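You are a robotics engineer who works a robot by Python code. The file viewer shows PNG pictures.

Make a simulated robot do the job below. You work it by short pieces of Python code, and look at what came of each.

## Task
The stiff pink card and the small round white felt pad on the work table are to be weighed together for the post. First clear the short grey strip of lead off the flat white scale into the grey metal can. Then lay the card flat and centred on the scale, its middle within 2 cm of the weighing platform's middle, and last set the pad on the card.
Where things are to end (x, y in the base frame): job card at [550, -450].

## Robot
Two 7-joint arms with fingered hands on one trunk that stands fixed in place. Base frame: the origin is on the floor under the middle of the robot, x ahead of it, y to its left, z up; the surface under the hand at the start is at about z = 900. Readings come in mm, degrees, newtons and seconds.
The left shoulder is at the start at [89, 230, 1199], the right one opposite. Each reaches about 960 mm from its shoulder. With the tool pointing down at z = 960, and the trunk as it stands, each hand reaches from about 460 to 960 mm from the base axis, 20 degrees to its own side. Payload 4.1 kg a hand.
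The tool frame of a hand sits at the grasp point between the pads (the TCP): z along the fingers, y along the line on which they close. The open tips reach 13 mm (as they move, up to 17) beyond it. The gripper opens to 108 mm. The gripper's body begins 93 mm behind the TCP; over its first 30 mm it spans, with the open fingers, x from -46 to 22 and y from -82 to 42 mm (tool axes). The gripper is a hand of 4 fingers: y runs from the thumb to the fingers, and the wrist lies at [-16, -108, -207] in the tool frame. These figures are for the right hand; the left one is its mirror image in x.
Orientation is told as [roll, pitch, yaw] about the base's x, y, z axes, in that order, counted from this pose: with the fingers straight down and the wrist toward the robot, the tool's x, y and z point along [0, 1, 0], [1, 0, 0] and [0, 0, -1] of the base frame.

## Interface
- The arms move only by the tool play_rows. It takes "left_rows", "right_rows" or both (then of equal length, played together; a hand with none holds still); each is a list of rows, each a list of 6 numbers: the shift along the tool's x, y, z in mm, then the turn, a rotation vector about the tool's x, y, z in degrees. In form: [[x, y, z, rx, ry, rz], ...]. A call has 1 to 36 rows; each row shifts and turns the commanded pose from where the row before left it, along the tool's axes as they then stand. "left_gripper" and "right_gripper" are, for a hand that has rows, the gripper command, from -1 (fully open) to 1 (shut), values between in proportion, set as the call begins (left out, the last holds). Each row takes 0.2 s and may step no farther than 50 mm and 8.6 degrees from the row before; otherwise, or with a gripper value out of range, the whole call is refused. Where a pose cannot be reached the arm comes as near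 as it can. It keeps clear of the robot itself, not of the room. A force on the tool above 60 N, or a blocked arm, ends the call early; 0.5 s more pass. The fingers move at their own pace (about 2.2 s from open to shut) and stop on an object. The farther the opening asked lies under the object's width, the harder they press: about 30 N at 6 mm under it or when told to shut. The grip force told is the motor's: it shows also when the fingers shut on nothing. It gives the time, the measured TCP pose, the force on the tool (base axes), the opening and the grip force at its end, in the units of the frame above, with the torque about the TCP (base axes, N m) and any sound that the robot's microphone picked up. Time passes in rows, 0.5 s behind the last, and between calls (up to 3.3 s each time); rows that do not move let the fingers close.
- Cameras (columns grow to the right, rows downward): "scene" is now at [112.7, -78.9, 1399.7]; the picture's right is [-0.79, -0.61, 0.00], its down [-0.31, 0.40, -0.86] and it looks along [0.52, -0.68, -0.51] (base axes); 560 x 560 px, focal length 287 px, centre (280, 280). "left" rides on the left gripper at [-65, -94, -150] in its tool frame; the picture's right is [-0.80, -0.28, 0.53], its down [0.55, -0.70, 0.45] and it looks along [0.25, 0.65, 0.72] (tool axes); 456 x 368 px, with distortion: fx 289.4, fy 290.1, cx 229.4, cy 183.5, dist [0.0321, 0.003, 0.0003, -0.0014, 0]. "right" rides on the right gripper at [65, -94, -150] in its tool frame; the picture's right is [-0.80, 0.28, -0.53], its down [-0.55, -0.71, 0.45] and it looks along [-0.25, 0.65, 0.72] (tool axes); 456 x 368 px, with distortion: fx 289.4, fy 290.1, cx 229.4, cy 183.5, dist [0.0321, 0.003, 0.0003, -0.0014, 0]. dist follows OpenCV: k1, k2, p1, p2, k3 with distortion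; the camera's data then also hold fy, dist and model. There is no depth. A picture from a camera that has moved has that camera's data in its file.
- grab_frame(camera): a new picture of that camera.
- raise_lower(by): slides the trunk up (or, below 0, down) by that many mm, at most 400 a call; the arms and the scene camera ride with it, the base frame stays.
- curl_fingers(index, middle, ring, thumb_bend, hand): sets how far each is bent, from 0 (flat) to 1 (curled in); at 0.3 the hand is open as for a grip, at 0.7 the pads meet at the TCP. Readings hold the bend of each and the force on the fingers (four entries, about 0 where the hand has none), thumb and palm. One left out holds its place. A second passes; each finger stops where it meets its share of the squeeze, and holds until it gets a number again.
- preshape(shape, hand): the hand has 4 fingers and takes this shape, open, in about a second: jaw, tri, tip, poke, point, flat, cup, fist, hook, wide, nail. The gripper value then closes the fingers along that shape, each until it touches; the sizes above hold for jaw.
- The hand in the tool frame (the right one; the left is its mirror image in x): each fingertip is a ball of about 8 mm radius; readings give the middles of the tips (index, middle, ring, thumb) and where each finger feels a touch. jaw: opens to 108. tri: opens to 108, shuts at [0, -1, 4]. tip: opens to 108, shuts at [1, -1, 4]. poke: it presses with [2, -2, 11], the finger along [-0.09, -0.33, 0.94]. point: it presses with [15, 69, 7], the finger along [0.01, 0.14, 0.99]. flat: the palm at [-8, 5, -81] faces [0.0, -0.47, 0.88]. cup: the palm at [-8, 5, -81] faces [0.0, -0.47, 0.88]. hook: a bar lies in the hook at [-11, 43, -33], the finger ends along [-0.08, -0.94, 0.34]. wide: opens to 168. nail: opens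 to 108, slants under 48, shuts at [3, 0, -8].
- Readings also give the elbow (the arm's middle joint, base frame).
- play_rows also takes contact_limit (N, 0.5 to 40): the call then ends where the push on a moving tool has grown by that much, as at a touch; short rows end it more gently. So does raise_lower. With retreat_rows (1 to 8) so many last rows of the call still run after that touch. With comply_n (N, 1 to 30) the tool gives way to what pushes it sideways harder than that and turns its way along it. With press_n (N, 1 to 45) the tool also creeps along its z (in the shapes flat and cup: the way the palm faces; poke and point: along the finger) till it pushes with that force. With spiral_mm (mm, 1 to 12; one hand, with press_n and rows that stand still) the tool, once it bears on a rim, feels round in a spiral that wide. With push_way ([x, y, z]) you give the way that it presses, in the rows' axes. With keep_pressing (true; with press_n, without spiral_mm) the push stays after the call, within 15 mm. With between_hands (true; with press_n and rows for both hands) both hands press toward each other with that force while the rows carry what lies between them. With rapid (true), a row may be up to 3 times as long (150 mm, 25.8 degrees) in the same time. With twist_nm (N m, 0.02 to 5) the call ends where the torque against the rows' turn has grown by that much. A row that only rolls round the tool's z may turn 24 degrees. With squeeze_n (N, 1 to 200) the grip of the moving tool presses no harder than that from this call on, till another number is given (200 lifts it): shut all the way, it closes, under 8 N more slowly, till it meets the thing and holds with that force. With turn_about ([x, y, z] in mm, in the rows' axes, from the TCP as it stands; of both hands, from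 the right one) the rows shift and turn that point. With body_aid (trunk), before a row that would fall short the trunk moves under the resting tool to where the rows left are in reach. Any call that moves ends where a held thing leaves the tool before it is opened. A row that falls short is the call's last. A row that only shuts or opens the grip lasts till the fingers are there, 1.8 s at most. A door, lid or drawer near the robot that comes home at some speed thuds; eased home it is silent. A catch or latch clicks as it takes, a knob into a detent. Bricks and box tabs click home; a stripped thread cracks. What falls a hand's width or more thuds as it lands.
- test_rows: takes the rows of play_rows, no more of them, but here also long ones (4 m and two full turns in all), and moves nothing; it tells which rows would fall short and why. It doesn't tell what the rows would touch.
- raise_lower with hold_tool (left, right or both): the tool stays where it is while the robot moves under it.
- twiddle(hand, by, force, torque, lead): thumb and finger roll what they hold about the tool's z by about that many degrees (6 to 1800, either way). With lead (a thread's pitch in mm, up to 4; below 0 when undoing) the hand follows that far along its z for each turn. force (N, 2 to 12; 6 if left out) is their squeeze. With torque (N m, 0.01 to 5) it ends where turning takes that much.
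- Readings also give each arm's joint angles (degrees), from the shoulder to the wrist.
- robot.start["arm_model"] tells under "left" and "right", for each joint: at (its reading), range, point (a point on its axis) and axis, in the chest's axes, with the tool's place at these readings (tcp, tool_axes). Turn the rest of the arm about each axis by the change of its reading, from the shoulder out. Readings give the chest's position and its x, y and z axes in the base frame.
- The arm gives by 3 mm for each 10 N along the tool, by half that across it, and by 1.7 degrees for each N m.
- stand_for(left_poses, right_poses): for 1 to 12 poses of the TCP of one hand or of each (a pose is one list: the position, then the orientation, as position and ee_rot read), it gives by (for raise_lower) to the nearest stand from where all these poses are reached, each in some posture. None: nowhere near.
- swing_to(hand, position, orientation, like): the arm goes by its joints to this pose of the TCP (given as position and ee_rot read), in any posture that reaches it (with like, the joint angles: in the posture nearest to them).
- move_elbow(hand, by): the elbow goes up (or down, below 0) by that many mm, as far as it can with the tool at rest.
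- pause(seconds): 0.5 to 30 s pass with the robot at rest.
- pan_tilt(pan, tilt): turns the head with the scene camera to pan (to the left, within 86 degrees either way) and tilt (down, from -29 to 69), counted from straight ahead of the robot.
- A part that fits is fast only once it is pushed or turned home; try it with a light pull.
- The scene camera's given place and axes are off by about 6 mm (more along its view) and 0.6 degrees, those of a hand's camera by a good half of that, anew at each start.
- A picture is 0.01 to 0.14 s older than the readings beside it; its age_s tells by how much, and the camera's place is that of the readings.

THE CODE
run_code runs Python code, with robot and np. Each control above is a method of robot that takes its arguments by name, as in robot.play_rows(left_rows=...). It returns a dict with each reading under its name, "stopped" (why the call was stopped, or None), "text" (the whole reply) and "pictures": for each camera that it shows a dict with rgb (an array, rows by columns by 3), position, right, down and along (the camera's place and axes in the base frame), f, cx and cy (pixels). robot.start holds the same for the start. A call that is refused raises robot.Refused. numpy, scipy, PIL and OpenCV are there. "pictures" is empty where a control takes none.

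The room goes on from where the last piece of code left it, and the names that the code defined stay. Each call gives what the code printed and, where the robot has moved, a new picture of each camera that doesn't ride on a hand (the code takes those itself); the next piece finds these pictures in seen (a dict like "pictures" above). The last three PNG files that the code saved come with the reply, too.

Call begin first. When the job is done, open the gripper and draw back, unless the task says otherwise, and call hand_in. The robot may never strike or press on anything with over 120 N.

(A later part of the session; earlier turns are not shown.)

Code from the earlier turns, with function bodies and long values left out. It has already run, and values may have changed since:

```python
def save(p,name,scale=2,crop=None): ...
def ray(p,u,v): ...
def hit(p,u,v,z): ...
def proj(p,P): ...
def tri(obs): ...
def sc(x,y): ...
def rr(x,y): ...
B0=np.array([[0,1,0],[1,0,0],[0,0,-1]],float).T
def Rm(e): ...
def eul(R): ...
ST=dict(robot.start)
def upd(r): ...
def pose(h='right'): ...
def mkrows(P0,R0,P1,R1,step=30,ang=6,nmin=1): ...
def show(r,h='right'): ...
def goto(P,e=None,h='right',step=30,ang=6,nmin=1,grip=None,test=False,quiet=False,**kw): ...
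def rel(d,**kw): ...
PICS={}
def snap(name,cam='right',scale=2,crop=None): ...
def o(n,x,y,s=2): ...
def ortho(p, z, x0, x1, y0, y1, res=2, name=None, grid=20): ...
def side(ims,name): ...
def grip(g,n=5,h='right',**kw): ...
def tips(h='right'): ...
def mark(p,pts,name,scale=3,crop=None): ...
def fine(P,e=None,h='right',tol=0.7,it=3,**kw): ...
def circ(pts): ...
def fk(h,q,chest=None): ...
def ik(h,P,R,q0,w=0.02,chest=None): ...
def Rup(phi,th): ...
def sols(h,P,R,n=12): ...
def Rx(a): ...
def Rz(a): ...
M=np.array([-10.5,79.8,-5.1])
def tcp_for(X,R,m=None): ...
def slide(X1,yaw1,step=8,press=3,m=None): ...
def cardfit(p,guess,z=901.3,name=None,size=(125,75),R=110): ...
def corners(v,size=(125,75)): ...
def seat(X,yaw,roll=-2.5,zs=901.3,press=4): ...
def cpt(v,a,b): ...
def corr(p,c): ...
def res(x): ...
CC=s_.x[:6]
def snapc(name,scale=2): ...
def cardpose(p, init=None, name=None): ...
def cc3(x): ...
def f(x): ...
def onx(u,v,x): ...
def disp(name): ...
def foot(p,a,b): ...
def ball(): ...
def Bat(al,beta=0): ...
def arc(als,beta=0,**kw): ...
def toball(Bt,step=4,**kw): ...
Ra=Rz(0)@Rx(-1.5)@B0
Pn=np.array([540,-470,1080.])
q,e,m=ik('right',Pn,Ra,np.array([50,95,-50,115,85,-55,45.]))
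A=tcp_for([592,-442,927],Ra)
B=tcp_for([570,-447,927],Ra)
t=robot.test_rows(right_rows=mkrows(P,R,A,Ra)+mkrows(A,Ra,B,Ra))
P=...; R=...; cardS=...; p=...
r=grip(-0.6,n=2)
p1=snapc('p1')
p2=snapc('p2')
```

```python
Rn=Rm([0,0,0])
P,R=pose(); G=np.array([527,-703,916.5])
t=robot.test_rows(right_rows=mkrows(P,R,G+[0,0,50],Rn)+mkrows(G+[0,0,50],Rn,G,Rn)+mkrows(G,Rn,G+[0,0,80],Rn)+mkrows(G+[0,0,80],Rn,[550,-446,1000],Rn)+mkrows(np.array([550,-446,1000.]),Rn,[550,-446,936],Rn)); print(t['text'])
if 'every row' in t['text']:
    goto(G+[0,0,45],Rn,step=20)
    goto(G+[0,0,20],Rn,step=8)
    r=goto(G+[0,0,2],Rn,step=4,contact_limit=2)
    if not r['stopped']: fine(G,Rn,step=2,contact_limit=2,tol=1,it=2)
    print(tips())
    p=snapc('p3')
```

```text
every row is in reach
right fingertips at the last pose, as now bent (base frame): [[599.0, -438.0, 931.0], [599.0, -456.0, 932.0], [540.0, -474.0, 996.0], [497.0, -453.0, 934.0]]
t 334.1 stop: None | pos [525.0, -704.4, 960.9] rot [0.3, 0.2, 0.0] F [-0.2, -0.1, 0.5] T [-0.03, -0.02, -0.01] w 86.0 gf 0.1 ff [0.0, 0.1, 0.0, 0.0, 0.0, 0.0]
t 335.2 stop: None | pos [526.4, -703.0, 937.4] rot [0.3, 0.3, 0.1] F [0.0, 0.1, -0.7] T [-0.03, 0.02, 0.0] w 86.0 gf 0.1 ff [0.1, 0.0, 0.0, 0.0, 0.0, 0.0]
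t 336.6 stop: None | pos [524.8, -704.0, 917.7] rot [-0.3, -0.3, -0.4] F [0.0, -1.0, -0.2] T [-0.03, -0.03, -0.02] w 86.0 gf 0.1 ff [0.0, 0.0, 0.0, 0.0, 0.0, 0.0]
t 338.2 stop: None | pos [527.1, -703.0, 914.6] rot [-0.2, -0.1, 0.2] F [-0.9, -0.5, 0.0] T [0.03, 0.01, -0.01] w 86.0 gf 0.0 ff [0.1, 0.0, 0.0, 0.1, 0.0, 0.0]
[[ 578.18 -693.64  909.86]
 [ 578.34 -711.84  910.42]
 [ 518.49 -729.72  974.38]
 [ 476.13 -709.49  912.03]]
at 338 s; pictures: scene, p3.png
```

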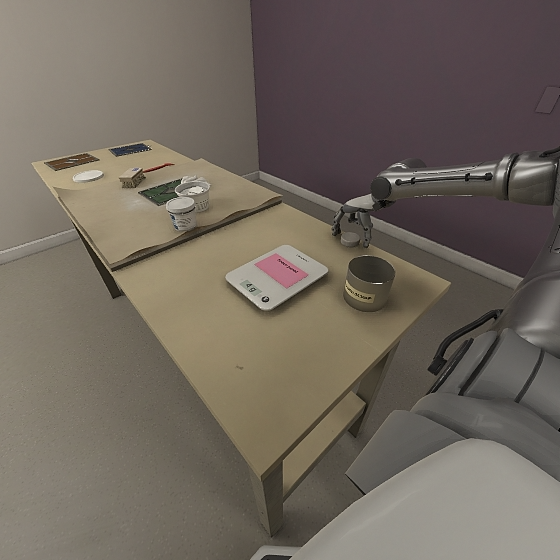

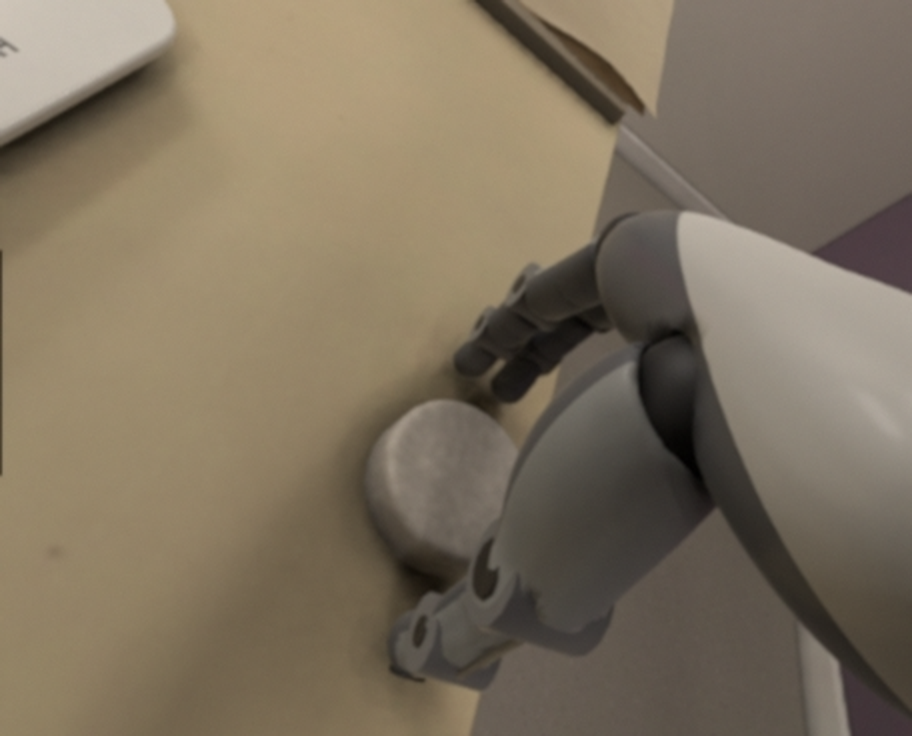

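```python
r=upd(robot.play_rows(right_rows=[[0,0,-1.5,0,0,0],[0]*6])); show(r)
r=grip(1,n=10,squeeze_n=5)
if r['right_finger forces'][4]<2: r=grip(1,n=10)
zg=r['right_position'][2]
r=rel([0,0,15],step=5); r=upd(robot.pause(seconds=1)); show(r); print(r['right_fingertips'])
p=snapc('p4')
```

```text
t 338.9 stop: None | pos [528.6, -703.9, 917.4] rot [-0.2, -0.1, 0.1] F [-0.9, -0.1, -0.5] T [0.0, 0.05, 0.04] w 86.0 gf 0.0 ff [0.0, 0.0, 0.0, 0.0, 0.1, 0.0]
t 342.6 stop: None | pos [528.7, -704.0, 917.2] rot [-0.2, -0.1, 0.1] F [-0.6, -0.3, 0.6] T [0.02, 0.02, -0.01] w 44.1 gf 5.0 ff [2.1, 1.4, 0.0, 0.0, 3.5, 0.0]
  > right_touch: [[7.8, 22.3, 4.6], [-8.1, 22.8, 3.7], -, [-2.1, -24.7, 2.7]]
[[8.7, 28.8, 5.7], [-9.7, 29.8, 3.5], [-27.3, -5.4, -68.5], [-3.1, -31.2, 3.0]] [0.54, 0.55, 1.0, 0.52]
t 343.7 stop: None | pos [528.5, -703.7, 932.7] rot [-0.2, -0.1, 0.2] F [-0.1, -0.7, 0.4] T [0.02, 0.02, 0.01] w 43.2 gf 5.1 ff [1.8, 1.5, 0.0, 0.0, 3.6, 0.0]
  > right_touch: [[9.0, 22.2, 5.0], [-6.9, 22.7, 4.0], -, [-1.8, -24.4, 2.9]]
t 344.7 stop: None | pos [528.6, -703.7, 932.4] rot [-0.2, -0.1, 0.1] F [-0.4, -0.4, -1.0] T [-0.01, 0.03, -0.01] w 42.1 gf 4.9 ff [1.9, 1.8, 0.0, 0.0, 3.9, 0.1]
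  > right_touch: [[8.4, 21.2, 5.1], [-6.9, 21.9, 4.8], -, [-0.9, -25.7, 3.5]]
[[10.3, 27.2, 4.2], [-9.0, 27.9, 4.9], [-27.3, -5.4, -68.5], [-2.7, -31.3, 2.8]]
at 345 s; pictures: scene, p4.png
```

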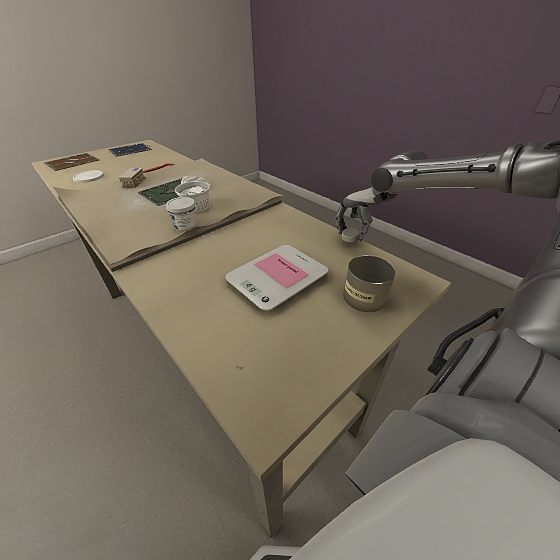

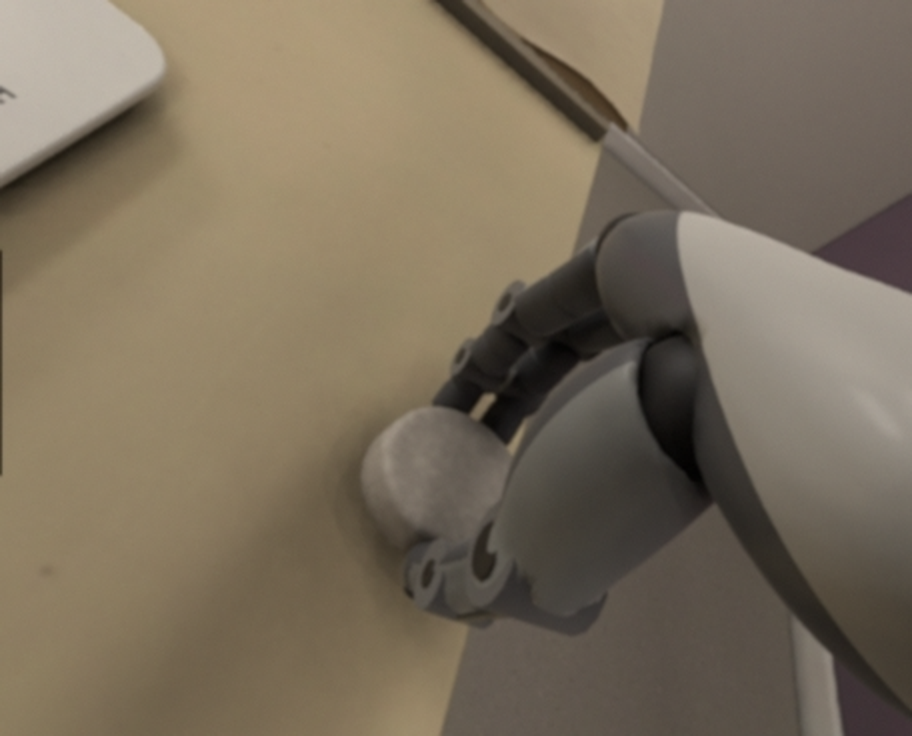

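```python
P,R=pose(); A=np.array([532,-680,975.]);B=np.array([551,-446,975.]);C=np.array([551,-446,946.])
r=upd(robot.play_rows(right_rows=mkrows(P,R,A,Rn,15)+mkrows(A,Rn,B,Rn,25)+mkrows(B,Rn,C,Rn,10))); show(r); print(r['right_fingertips'],r['right_joint angles'])
p=snapc('p5'); disp('d6').save('a.png')
```

```text
t 349.3 stop: None | pos [550.6, -446.1, 947.0] rot [0.1, 0.3, -0.1] F [0.6, 0.1, 0.0] T [-0.02, 0.01, 0.0] w 41.8 gf 4.7 ff [2.0, 1.8, 0.0, 0.1, 3.8, 0.0]
  > right_touch: [[9.4, 21.0, 5.1], [-7.1, 22.0, 5.4], -, [-0.8, -23.9, 3.1]]
[[10.3, 27.2, 4.2], [-9.0, 27.9, 4.9], [-27.3, -5.4, -68.5], [-2.7, -31.3, 2.8]] [15.5, 90.9, -24.1, 127.7, 56.5, -56.2, 53.1]
at 349 s; pictures: scene, p5.png, a.png
```

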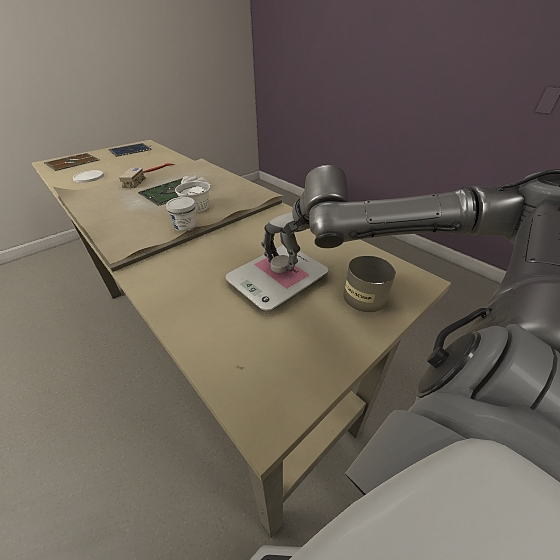

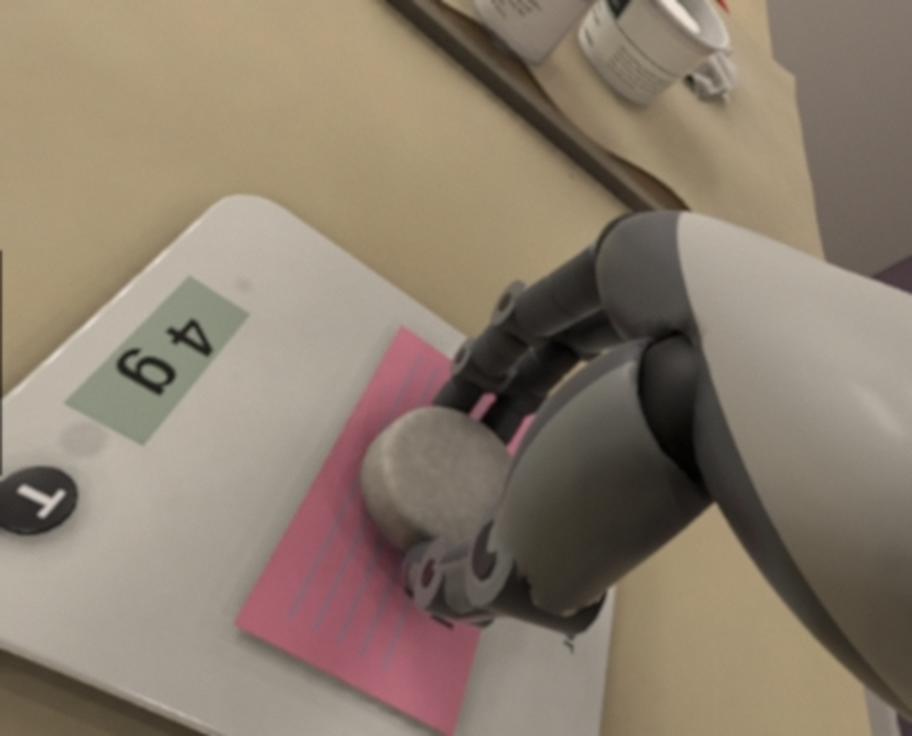

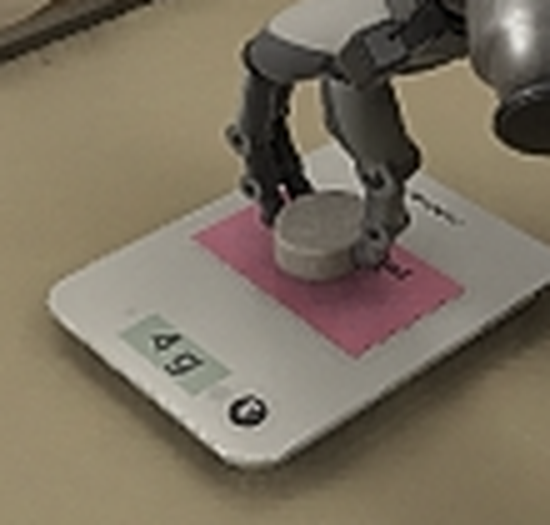

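```python
r=upd(robot.play_rows(right_rows=[[0,0,1.5,0,0,0]]*7,contact_limit=1.2)); show(r)
r=upd(robot.pause(seconds=0.8)); show(r); print(r['right_mean force'])
p=snapc('p6')
```

```text
t 351.4 stop: stopped in row 7 (right hand): the force on the tool changed by as much as was asked; the commanded pose now lies on the row's line, as far along as the tool got | pos [551.4, -444.5, 937.6] rot [0.1, 0.3, -0.1] F [0.2, 0.0, 1.4] T [-0.01, -0.02, 0.0] w 42.0 gf 5.1 ff [2.1, 1.9, 0.0, 0.1, 3.8, 0.0]
  > right_touch: [[8.7, 20.9, 5.4], [-7.7, 21.2, 3.3], -, [-0.5, -24.7, 2.8]]
t 352.2 stop: None | pos [551.4, -444.5, 937.6] rot [0.1, 0.3, -0.1] F [0.2, -0.1, 0.5] T [-0.01, 0.0, -0.02] w 41.8 gf 5.1 ff [2.1, 1.8, 0.0, 0.0, 3.8, 0.0]
  > right_touch: [[8.7, 20.9, 4.5], [-7.6, 22.3, 4.3], -, [-1.2, -23.8, 2.4]]
[0.37, -0.01, 0.58]
at 352 s; pictures: scene, p6.png
```

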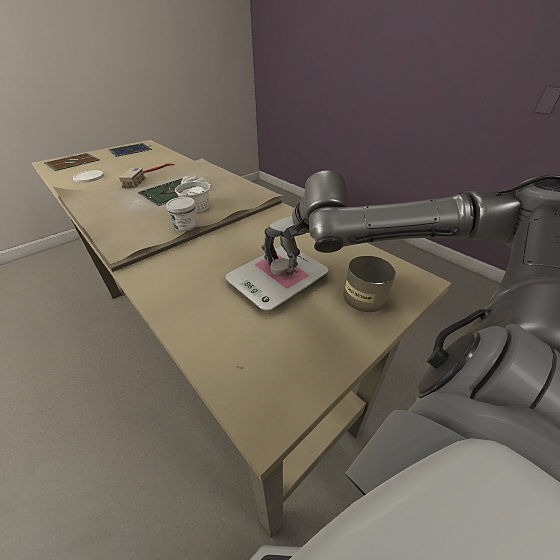

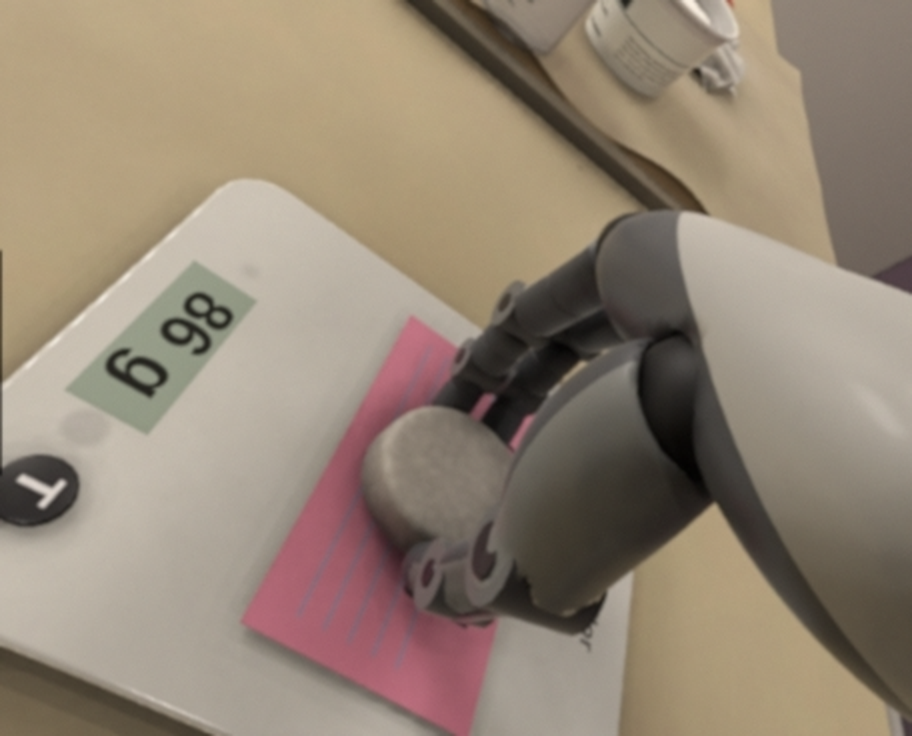

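```python
r=grip(-0.5,n=5)
rel([0,0,40],step=8)
goto([550,-470,1070],[0,10,0],step=20); r=grip(-1,n=3)
goto([540,-490,1100],[0,20,0],step=20)
r=upd(robot.pause(seconds=2))
p=snapc('f1'); cardS=cardfit(p,[550,-446,0],z=919.8,name='a.png',R=135)
```

```text
t 354.6 stop: None | pos [551.4, -444.6, 937.4] rot [0.1, 0.3, -0.1] F [0.8, -0.1, -0.4] T [-0.01, 0.03, 0.0] w 84.1 gf 0.0 ff [0.0, 0.0, 0.1, 0.1, 0.1, 0.0]
[[8.9, 48.9, 4.7], [-8.4, 47.8, 3.4], [-27.2, -8.4, -59.4], [-6.5, -49.6, 2.6]] [0.4, 0.4, 0.95, 0.39]
t 356.0 stop: None | pos [551.1, -446.1, 977.8] rot [0.1, 0.3, 0.0] F [-0.2, -0.3, -0.8] T [0.0, -0.02, 0.05] w 84.1 gf 0.0 ff [0.0, 0.0, 0.1, 0.0, 0.0, 0.0]
t 357.5 stop: None | pos [550.7, -470.5, 1071.2] rot [0.0, 9.8, 0.1] F [0.5, -1.2, 0.8] T [0.0, 0.03, 0.01] w 84.1 gf 0.1 ff [0.0, 0.1, 0.0, 0.0, 0.1, 0.1]
t 358.6 stop: None | pos [551.0, -470.4, 1070.8] rot [-0.1, 9.8, 0.1] F [0.4, 0.3, -0.5] T [0.02, -0.01, 0.02] w 105.6 gf 0.0 ff [0.0, 0.0, 0.1, 0.1, 0.0, 0.1]
[[9.2, 62.3, 4.3], [-8.6, 61.7, 4.3], [-27.2, -8.4, -59.4], [-6.7, -61.0, 1.6]] [0.3, 0.3, 0.95, 0.31]
t 359.7 stop: None | pos [538.3, -490.7, 1098.6] rot [0.1, 20.1, 0.0] F [-0.1, -0.6, 0.8] T [-0.01, 0.01, 0.01] w 105.6 gf 0.2 ff [0.0, 0.0, 0.0, 0.0, 0.0, 0.1]
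card [ 549.1 -446.7   -0.8] inliers 0.75
at 362 s; pictures: scene, f1.png, a.png
```

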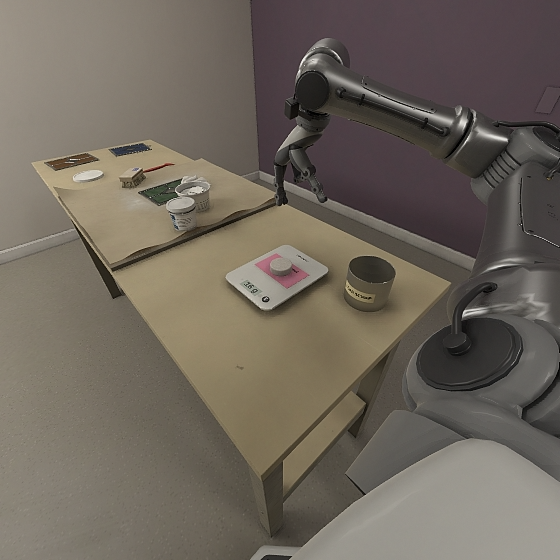

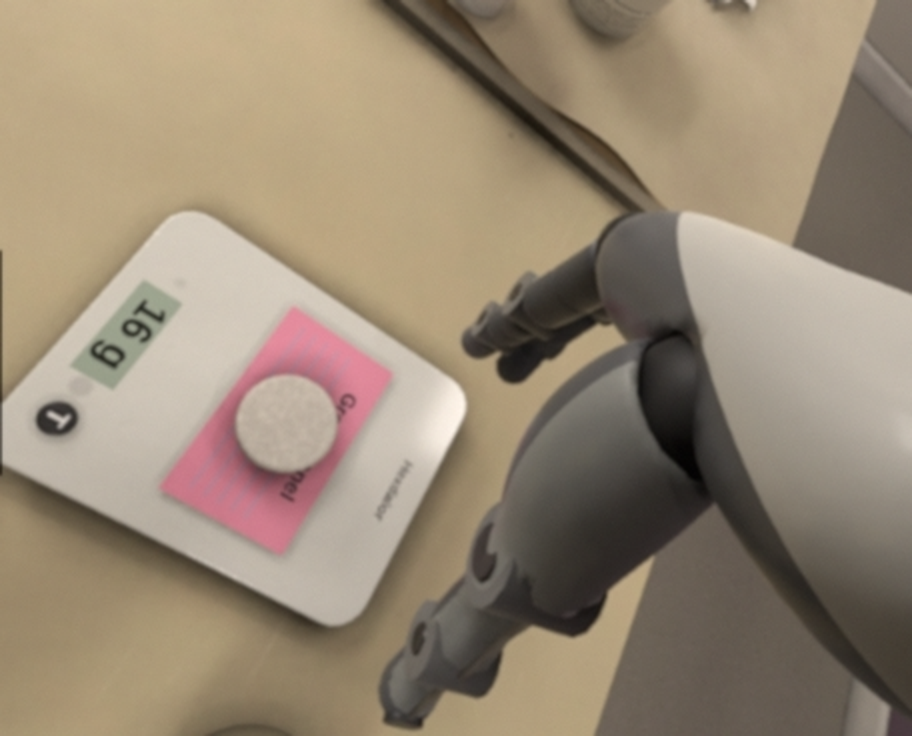

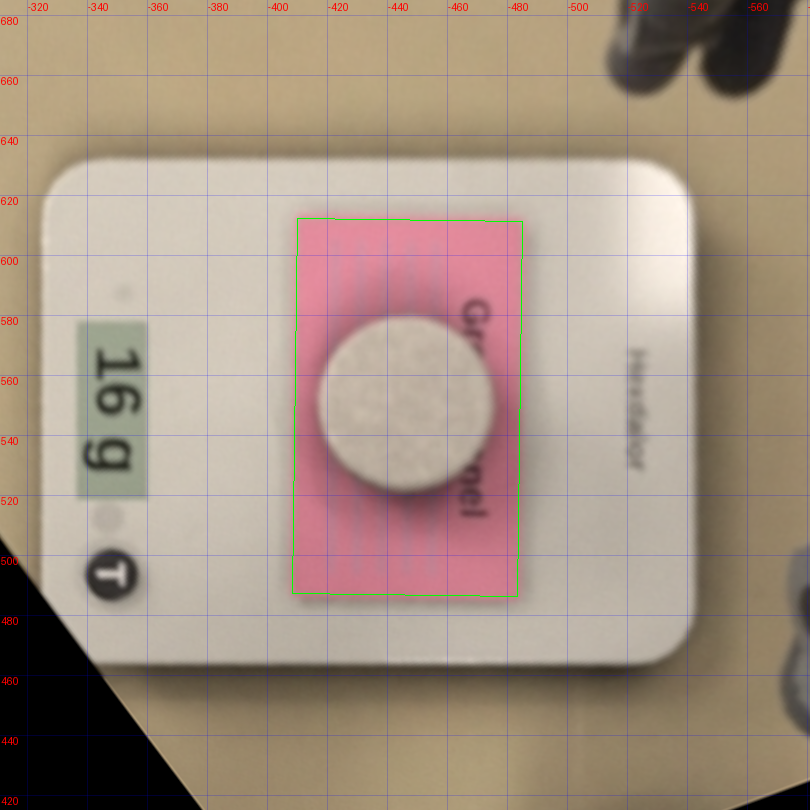

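```python
t=goto([430,-570,1150],[0,20,0],test=True)
if 'every row' in t['text']: goto([430,-570,1150],[0,20,0])
r=upd(robot.pause(seconds=2)); p=snapc('f2'); disp('d7').save('a.png')
```

```text
every row is in reach
right fingertips at the last pose, as now bent (base frame): [[486.0, -560.0, 1125.0], [487.0, -578.0, 1125.0], [443.0, -596.0, 1209.0], [372.0, -577.0, 1169.0]]
t 363.8 stop: None | pos [432.0, -567.8, 1150.7] rot [-0.1, 20.0, -0.2] F [0.4, -0.4, -0.1] T [-0.02, 0.02, 0.01] w 105.6 gf 0.0 ff [0.0, 0.0, 0.0, 0.0, 0.0, 0.0]
at 366 s; pictures: scene, f2.png, a.png
```

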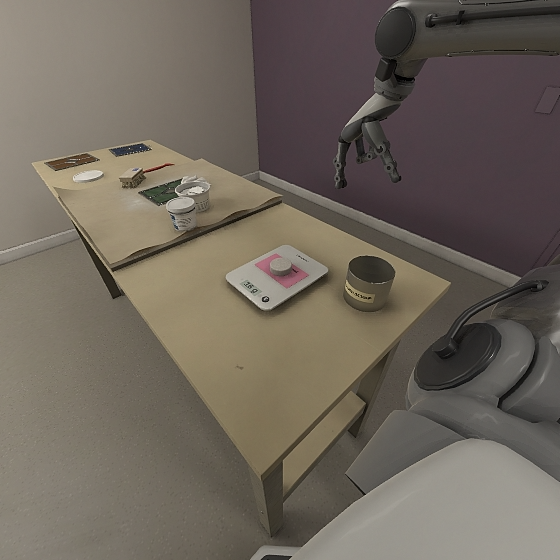

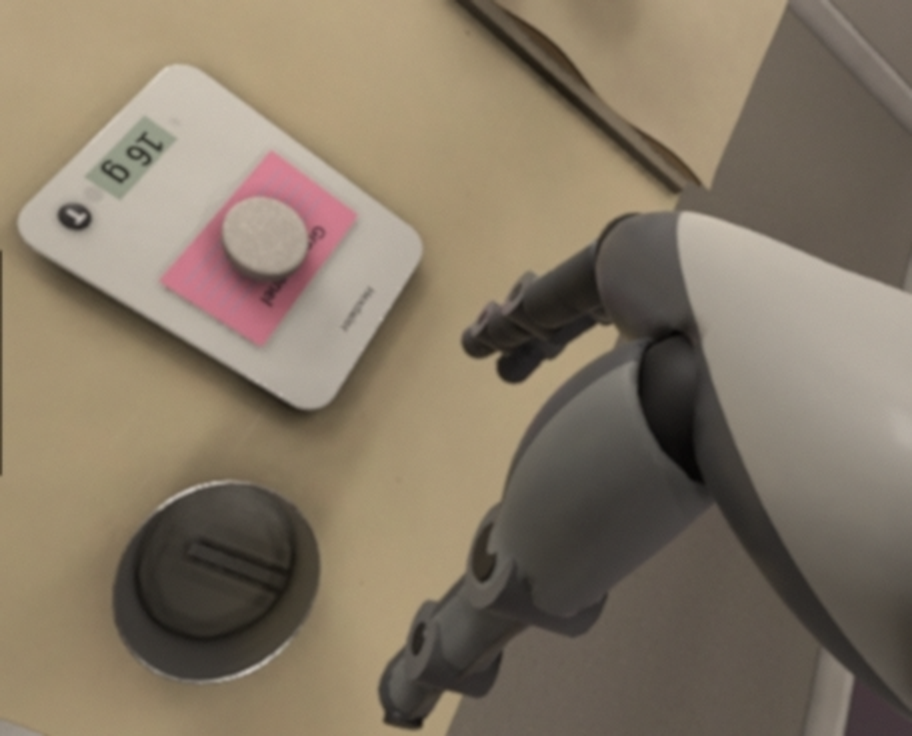

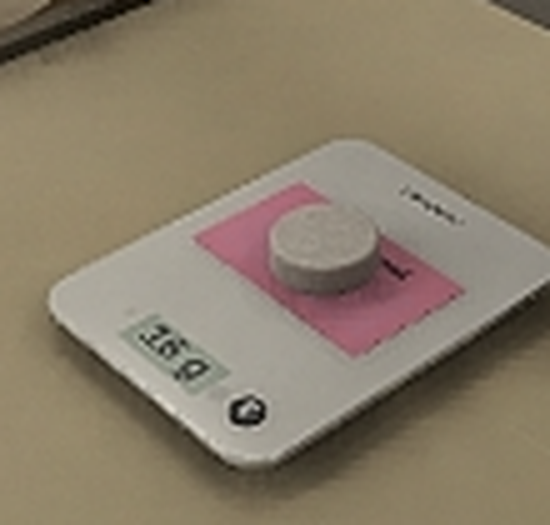

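Request:
hand_in()

```text
Handed in.
```

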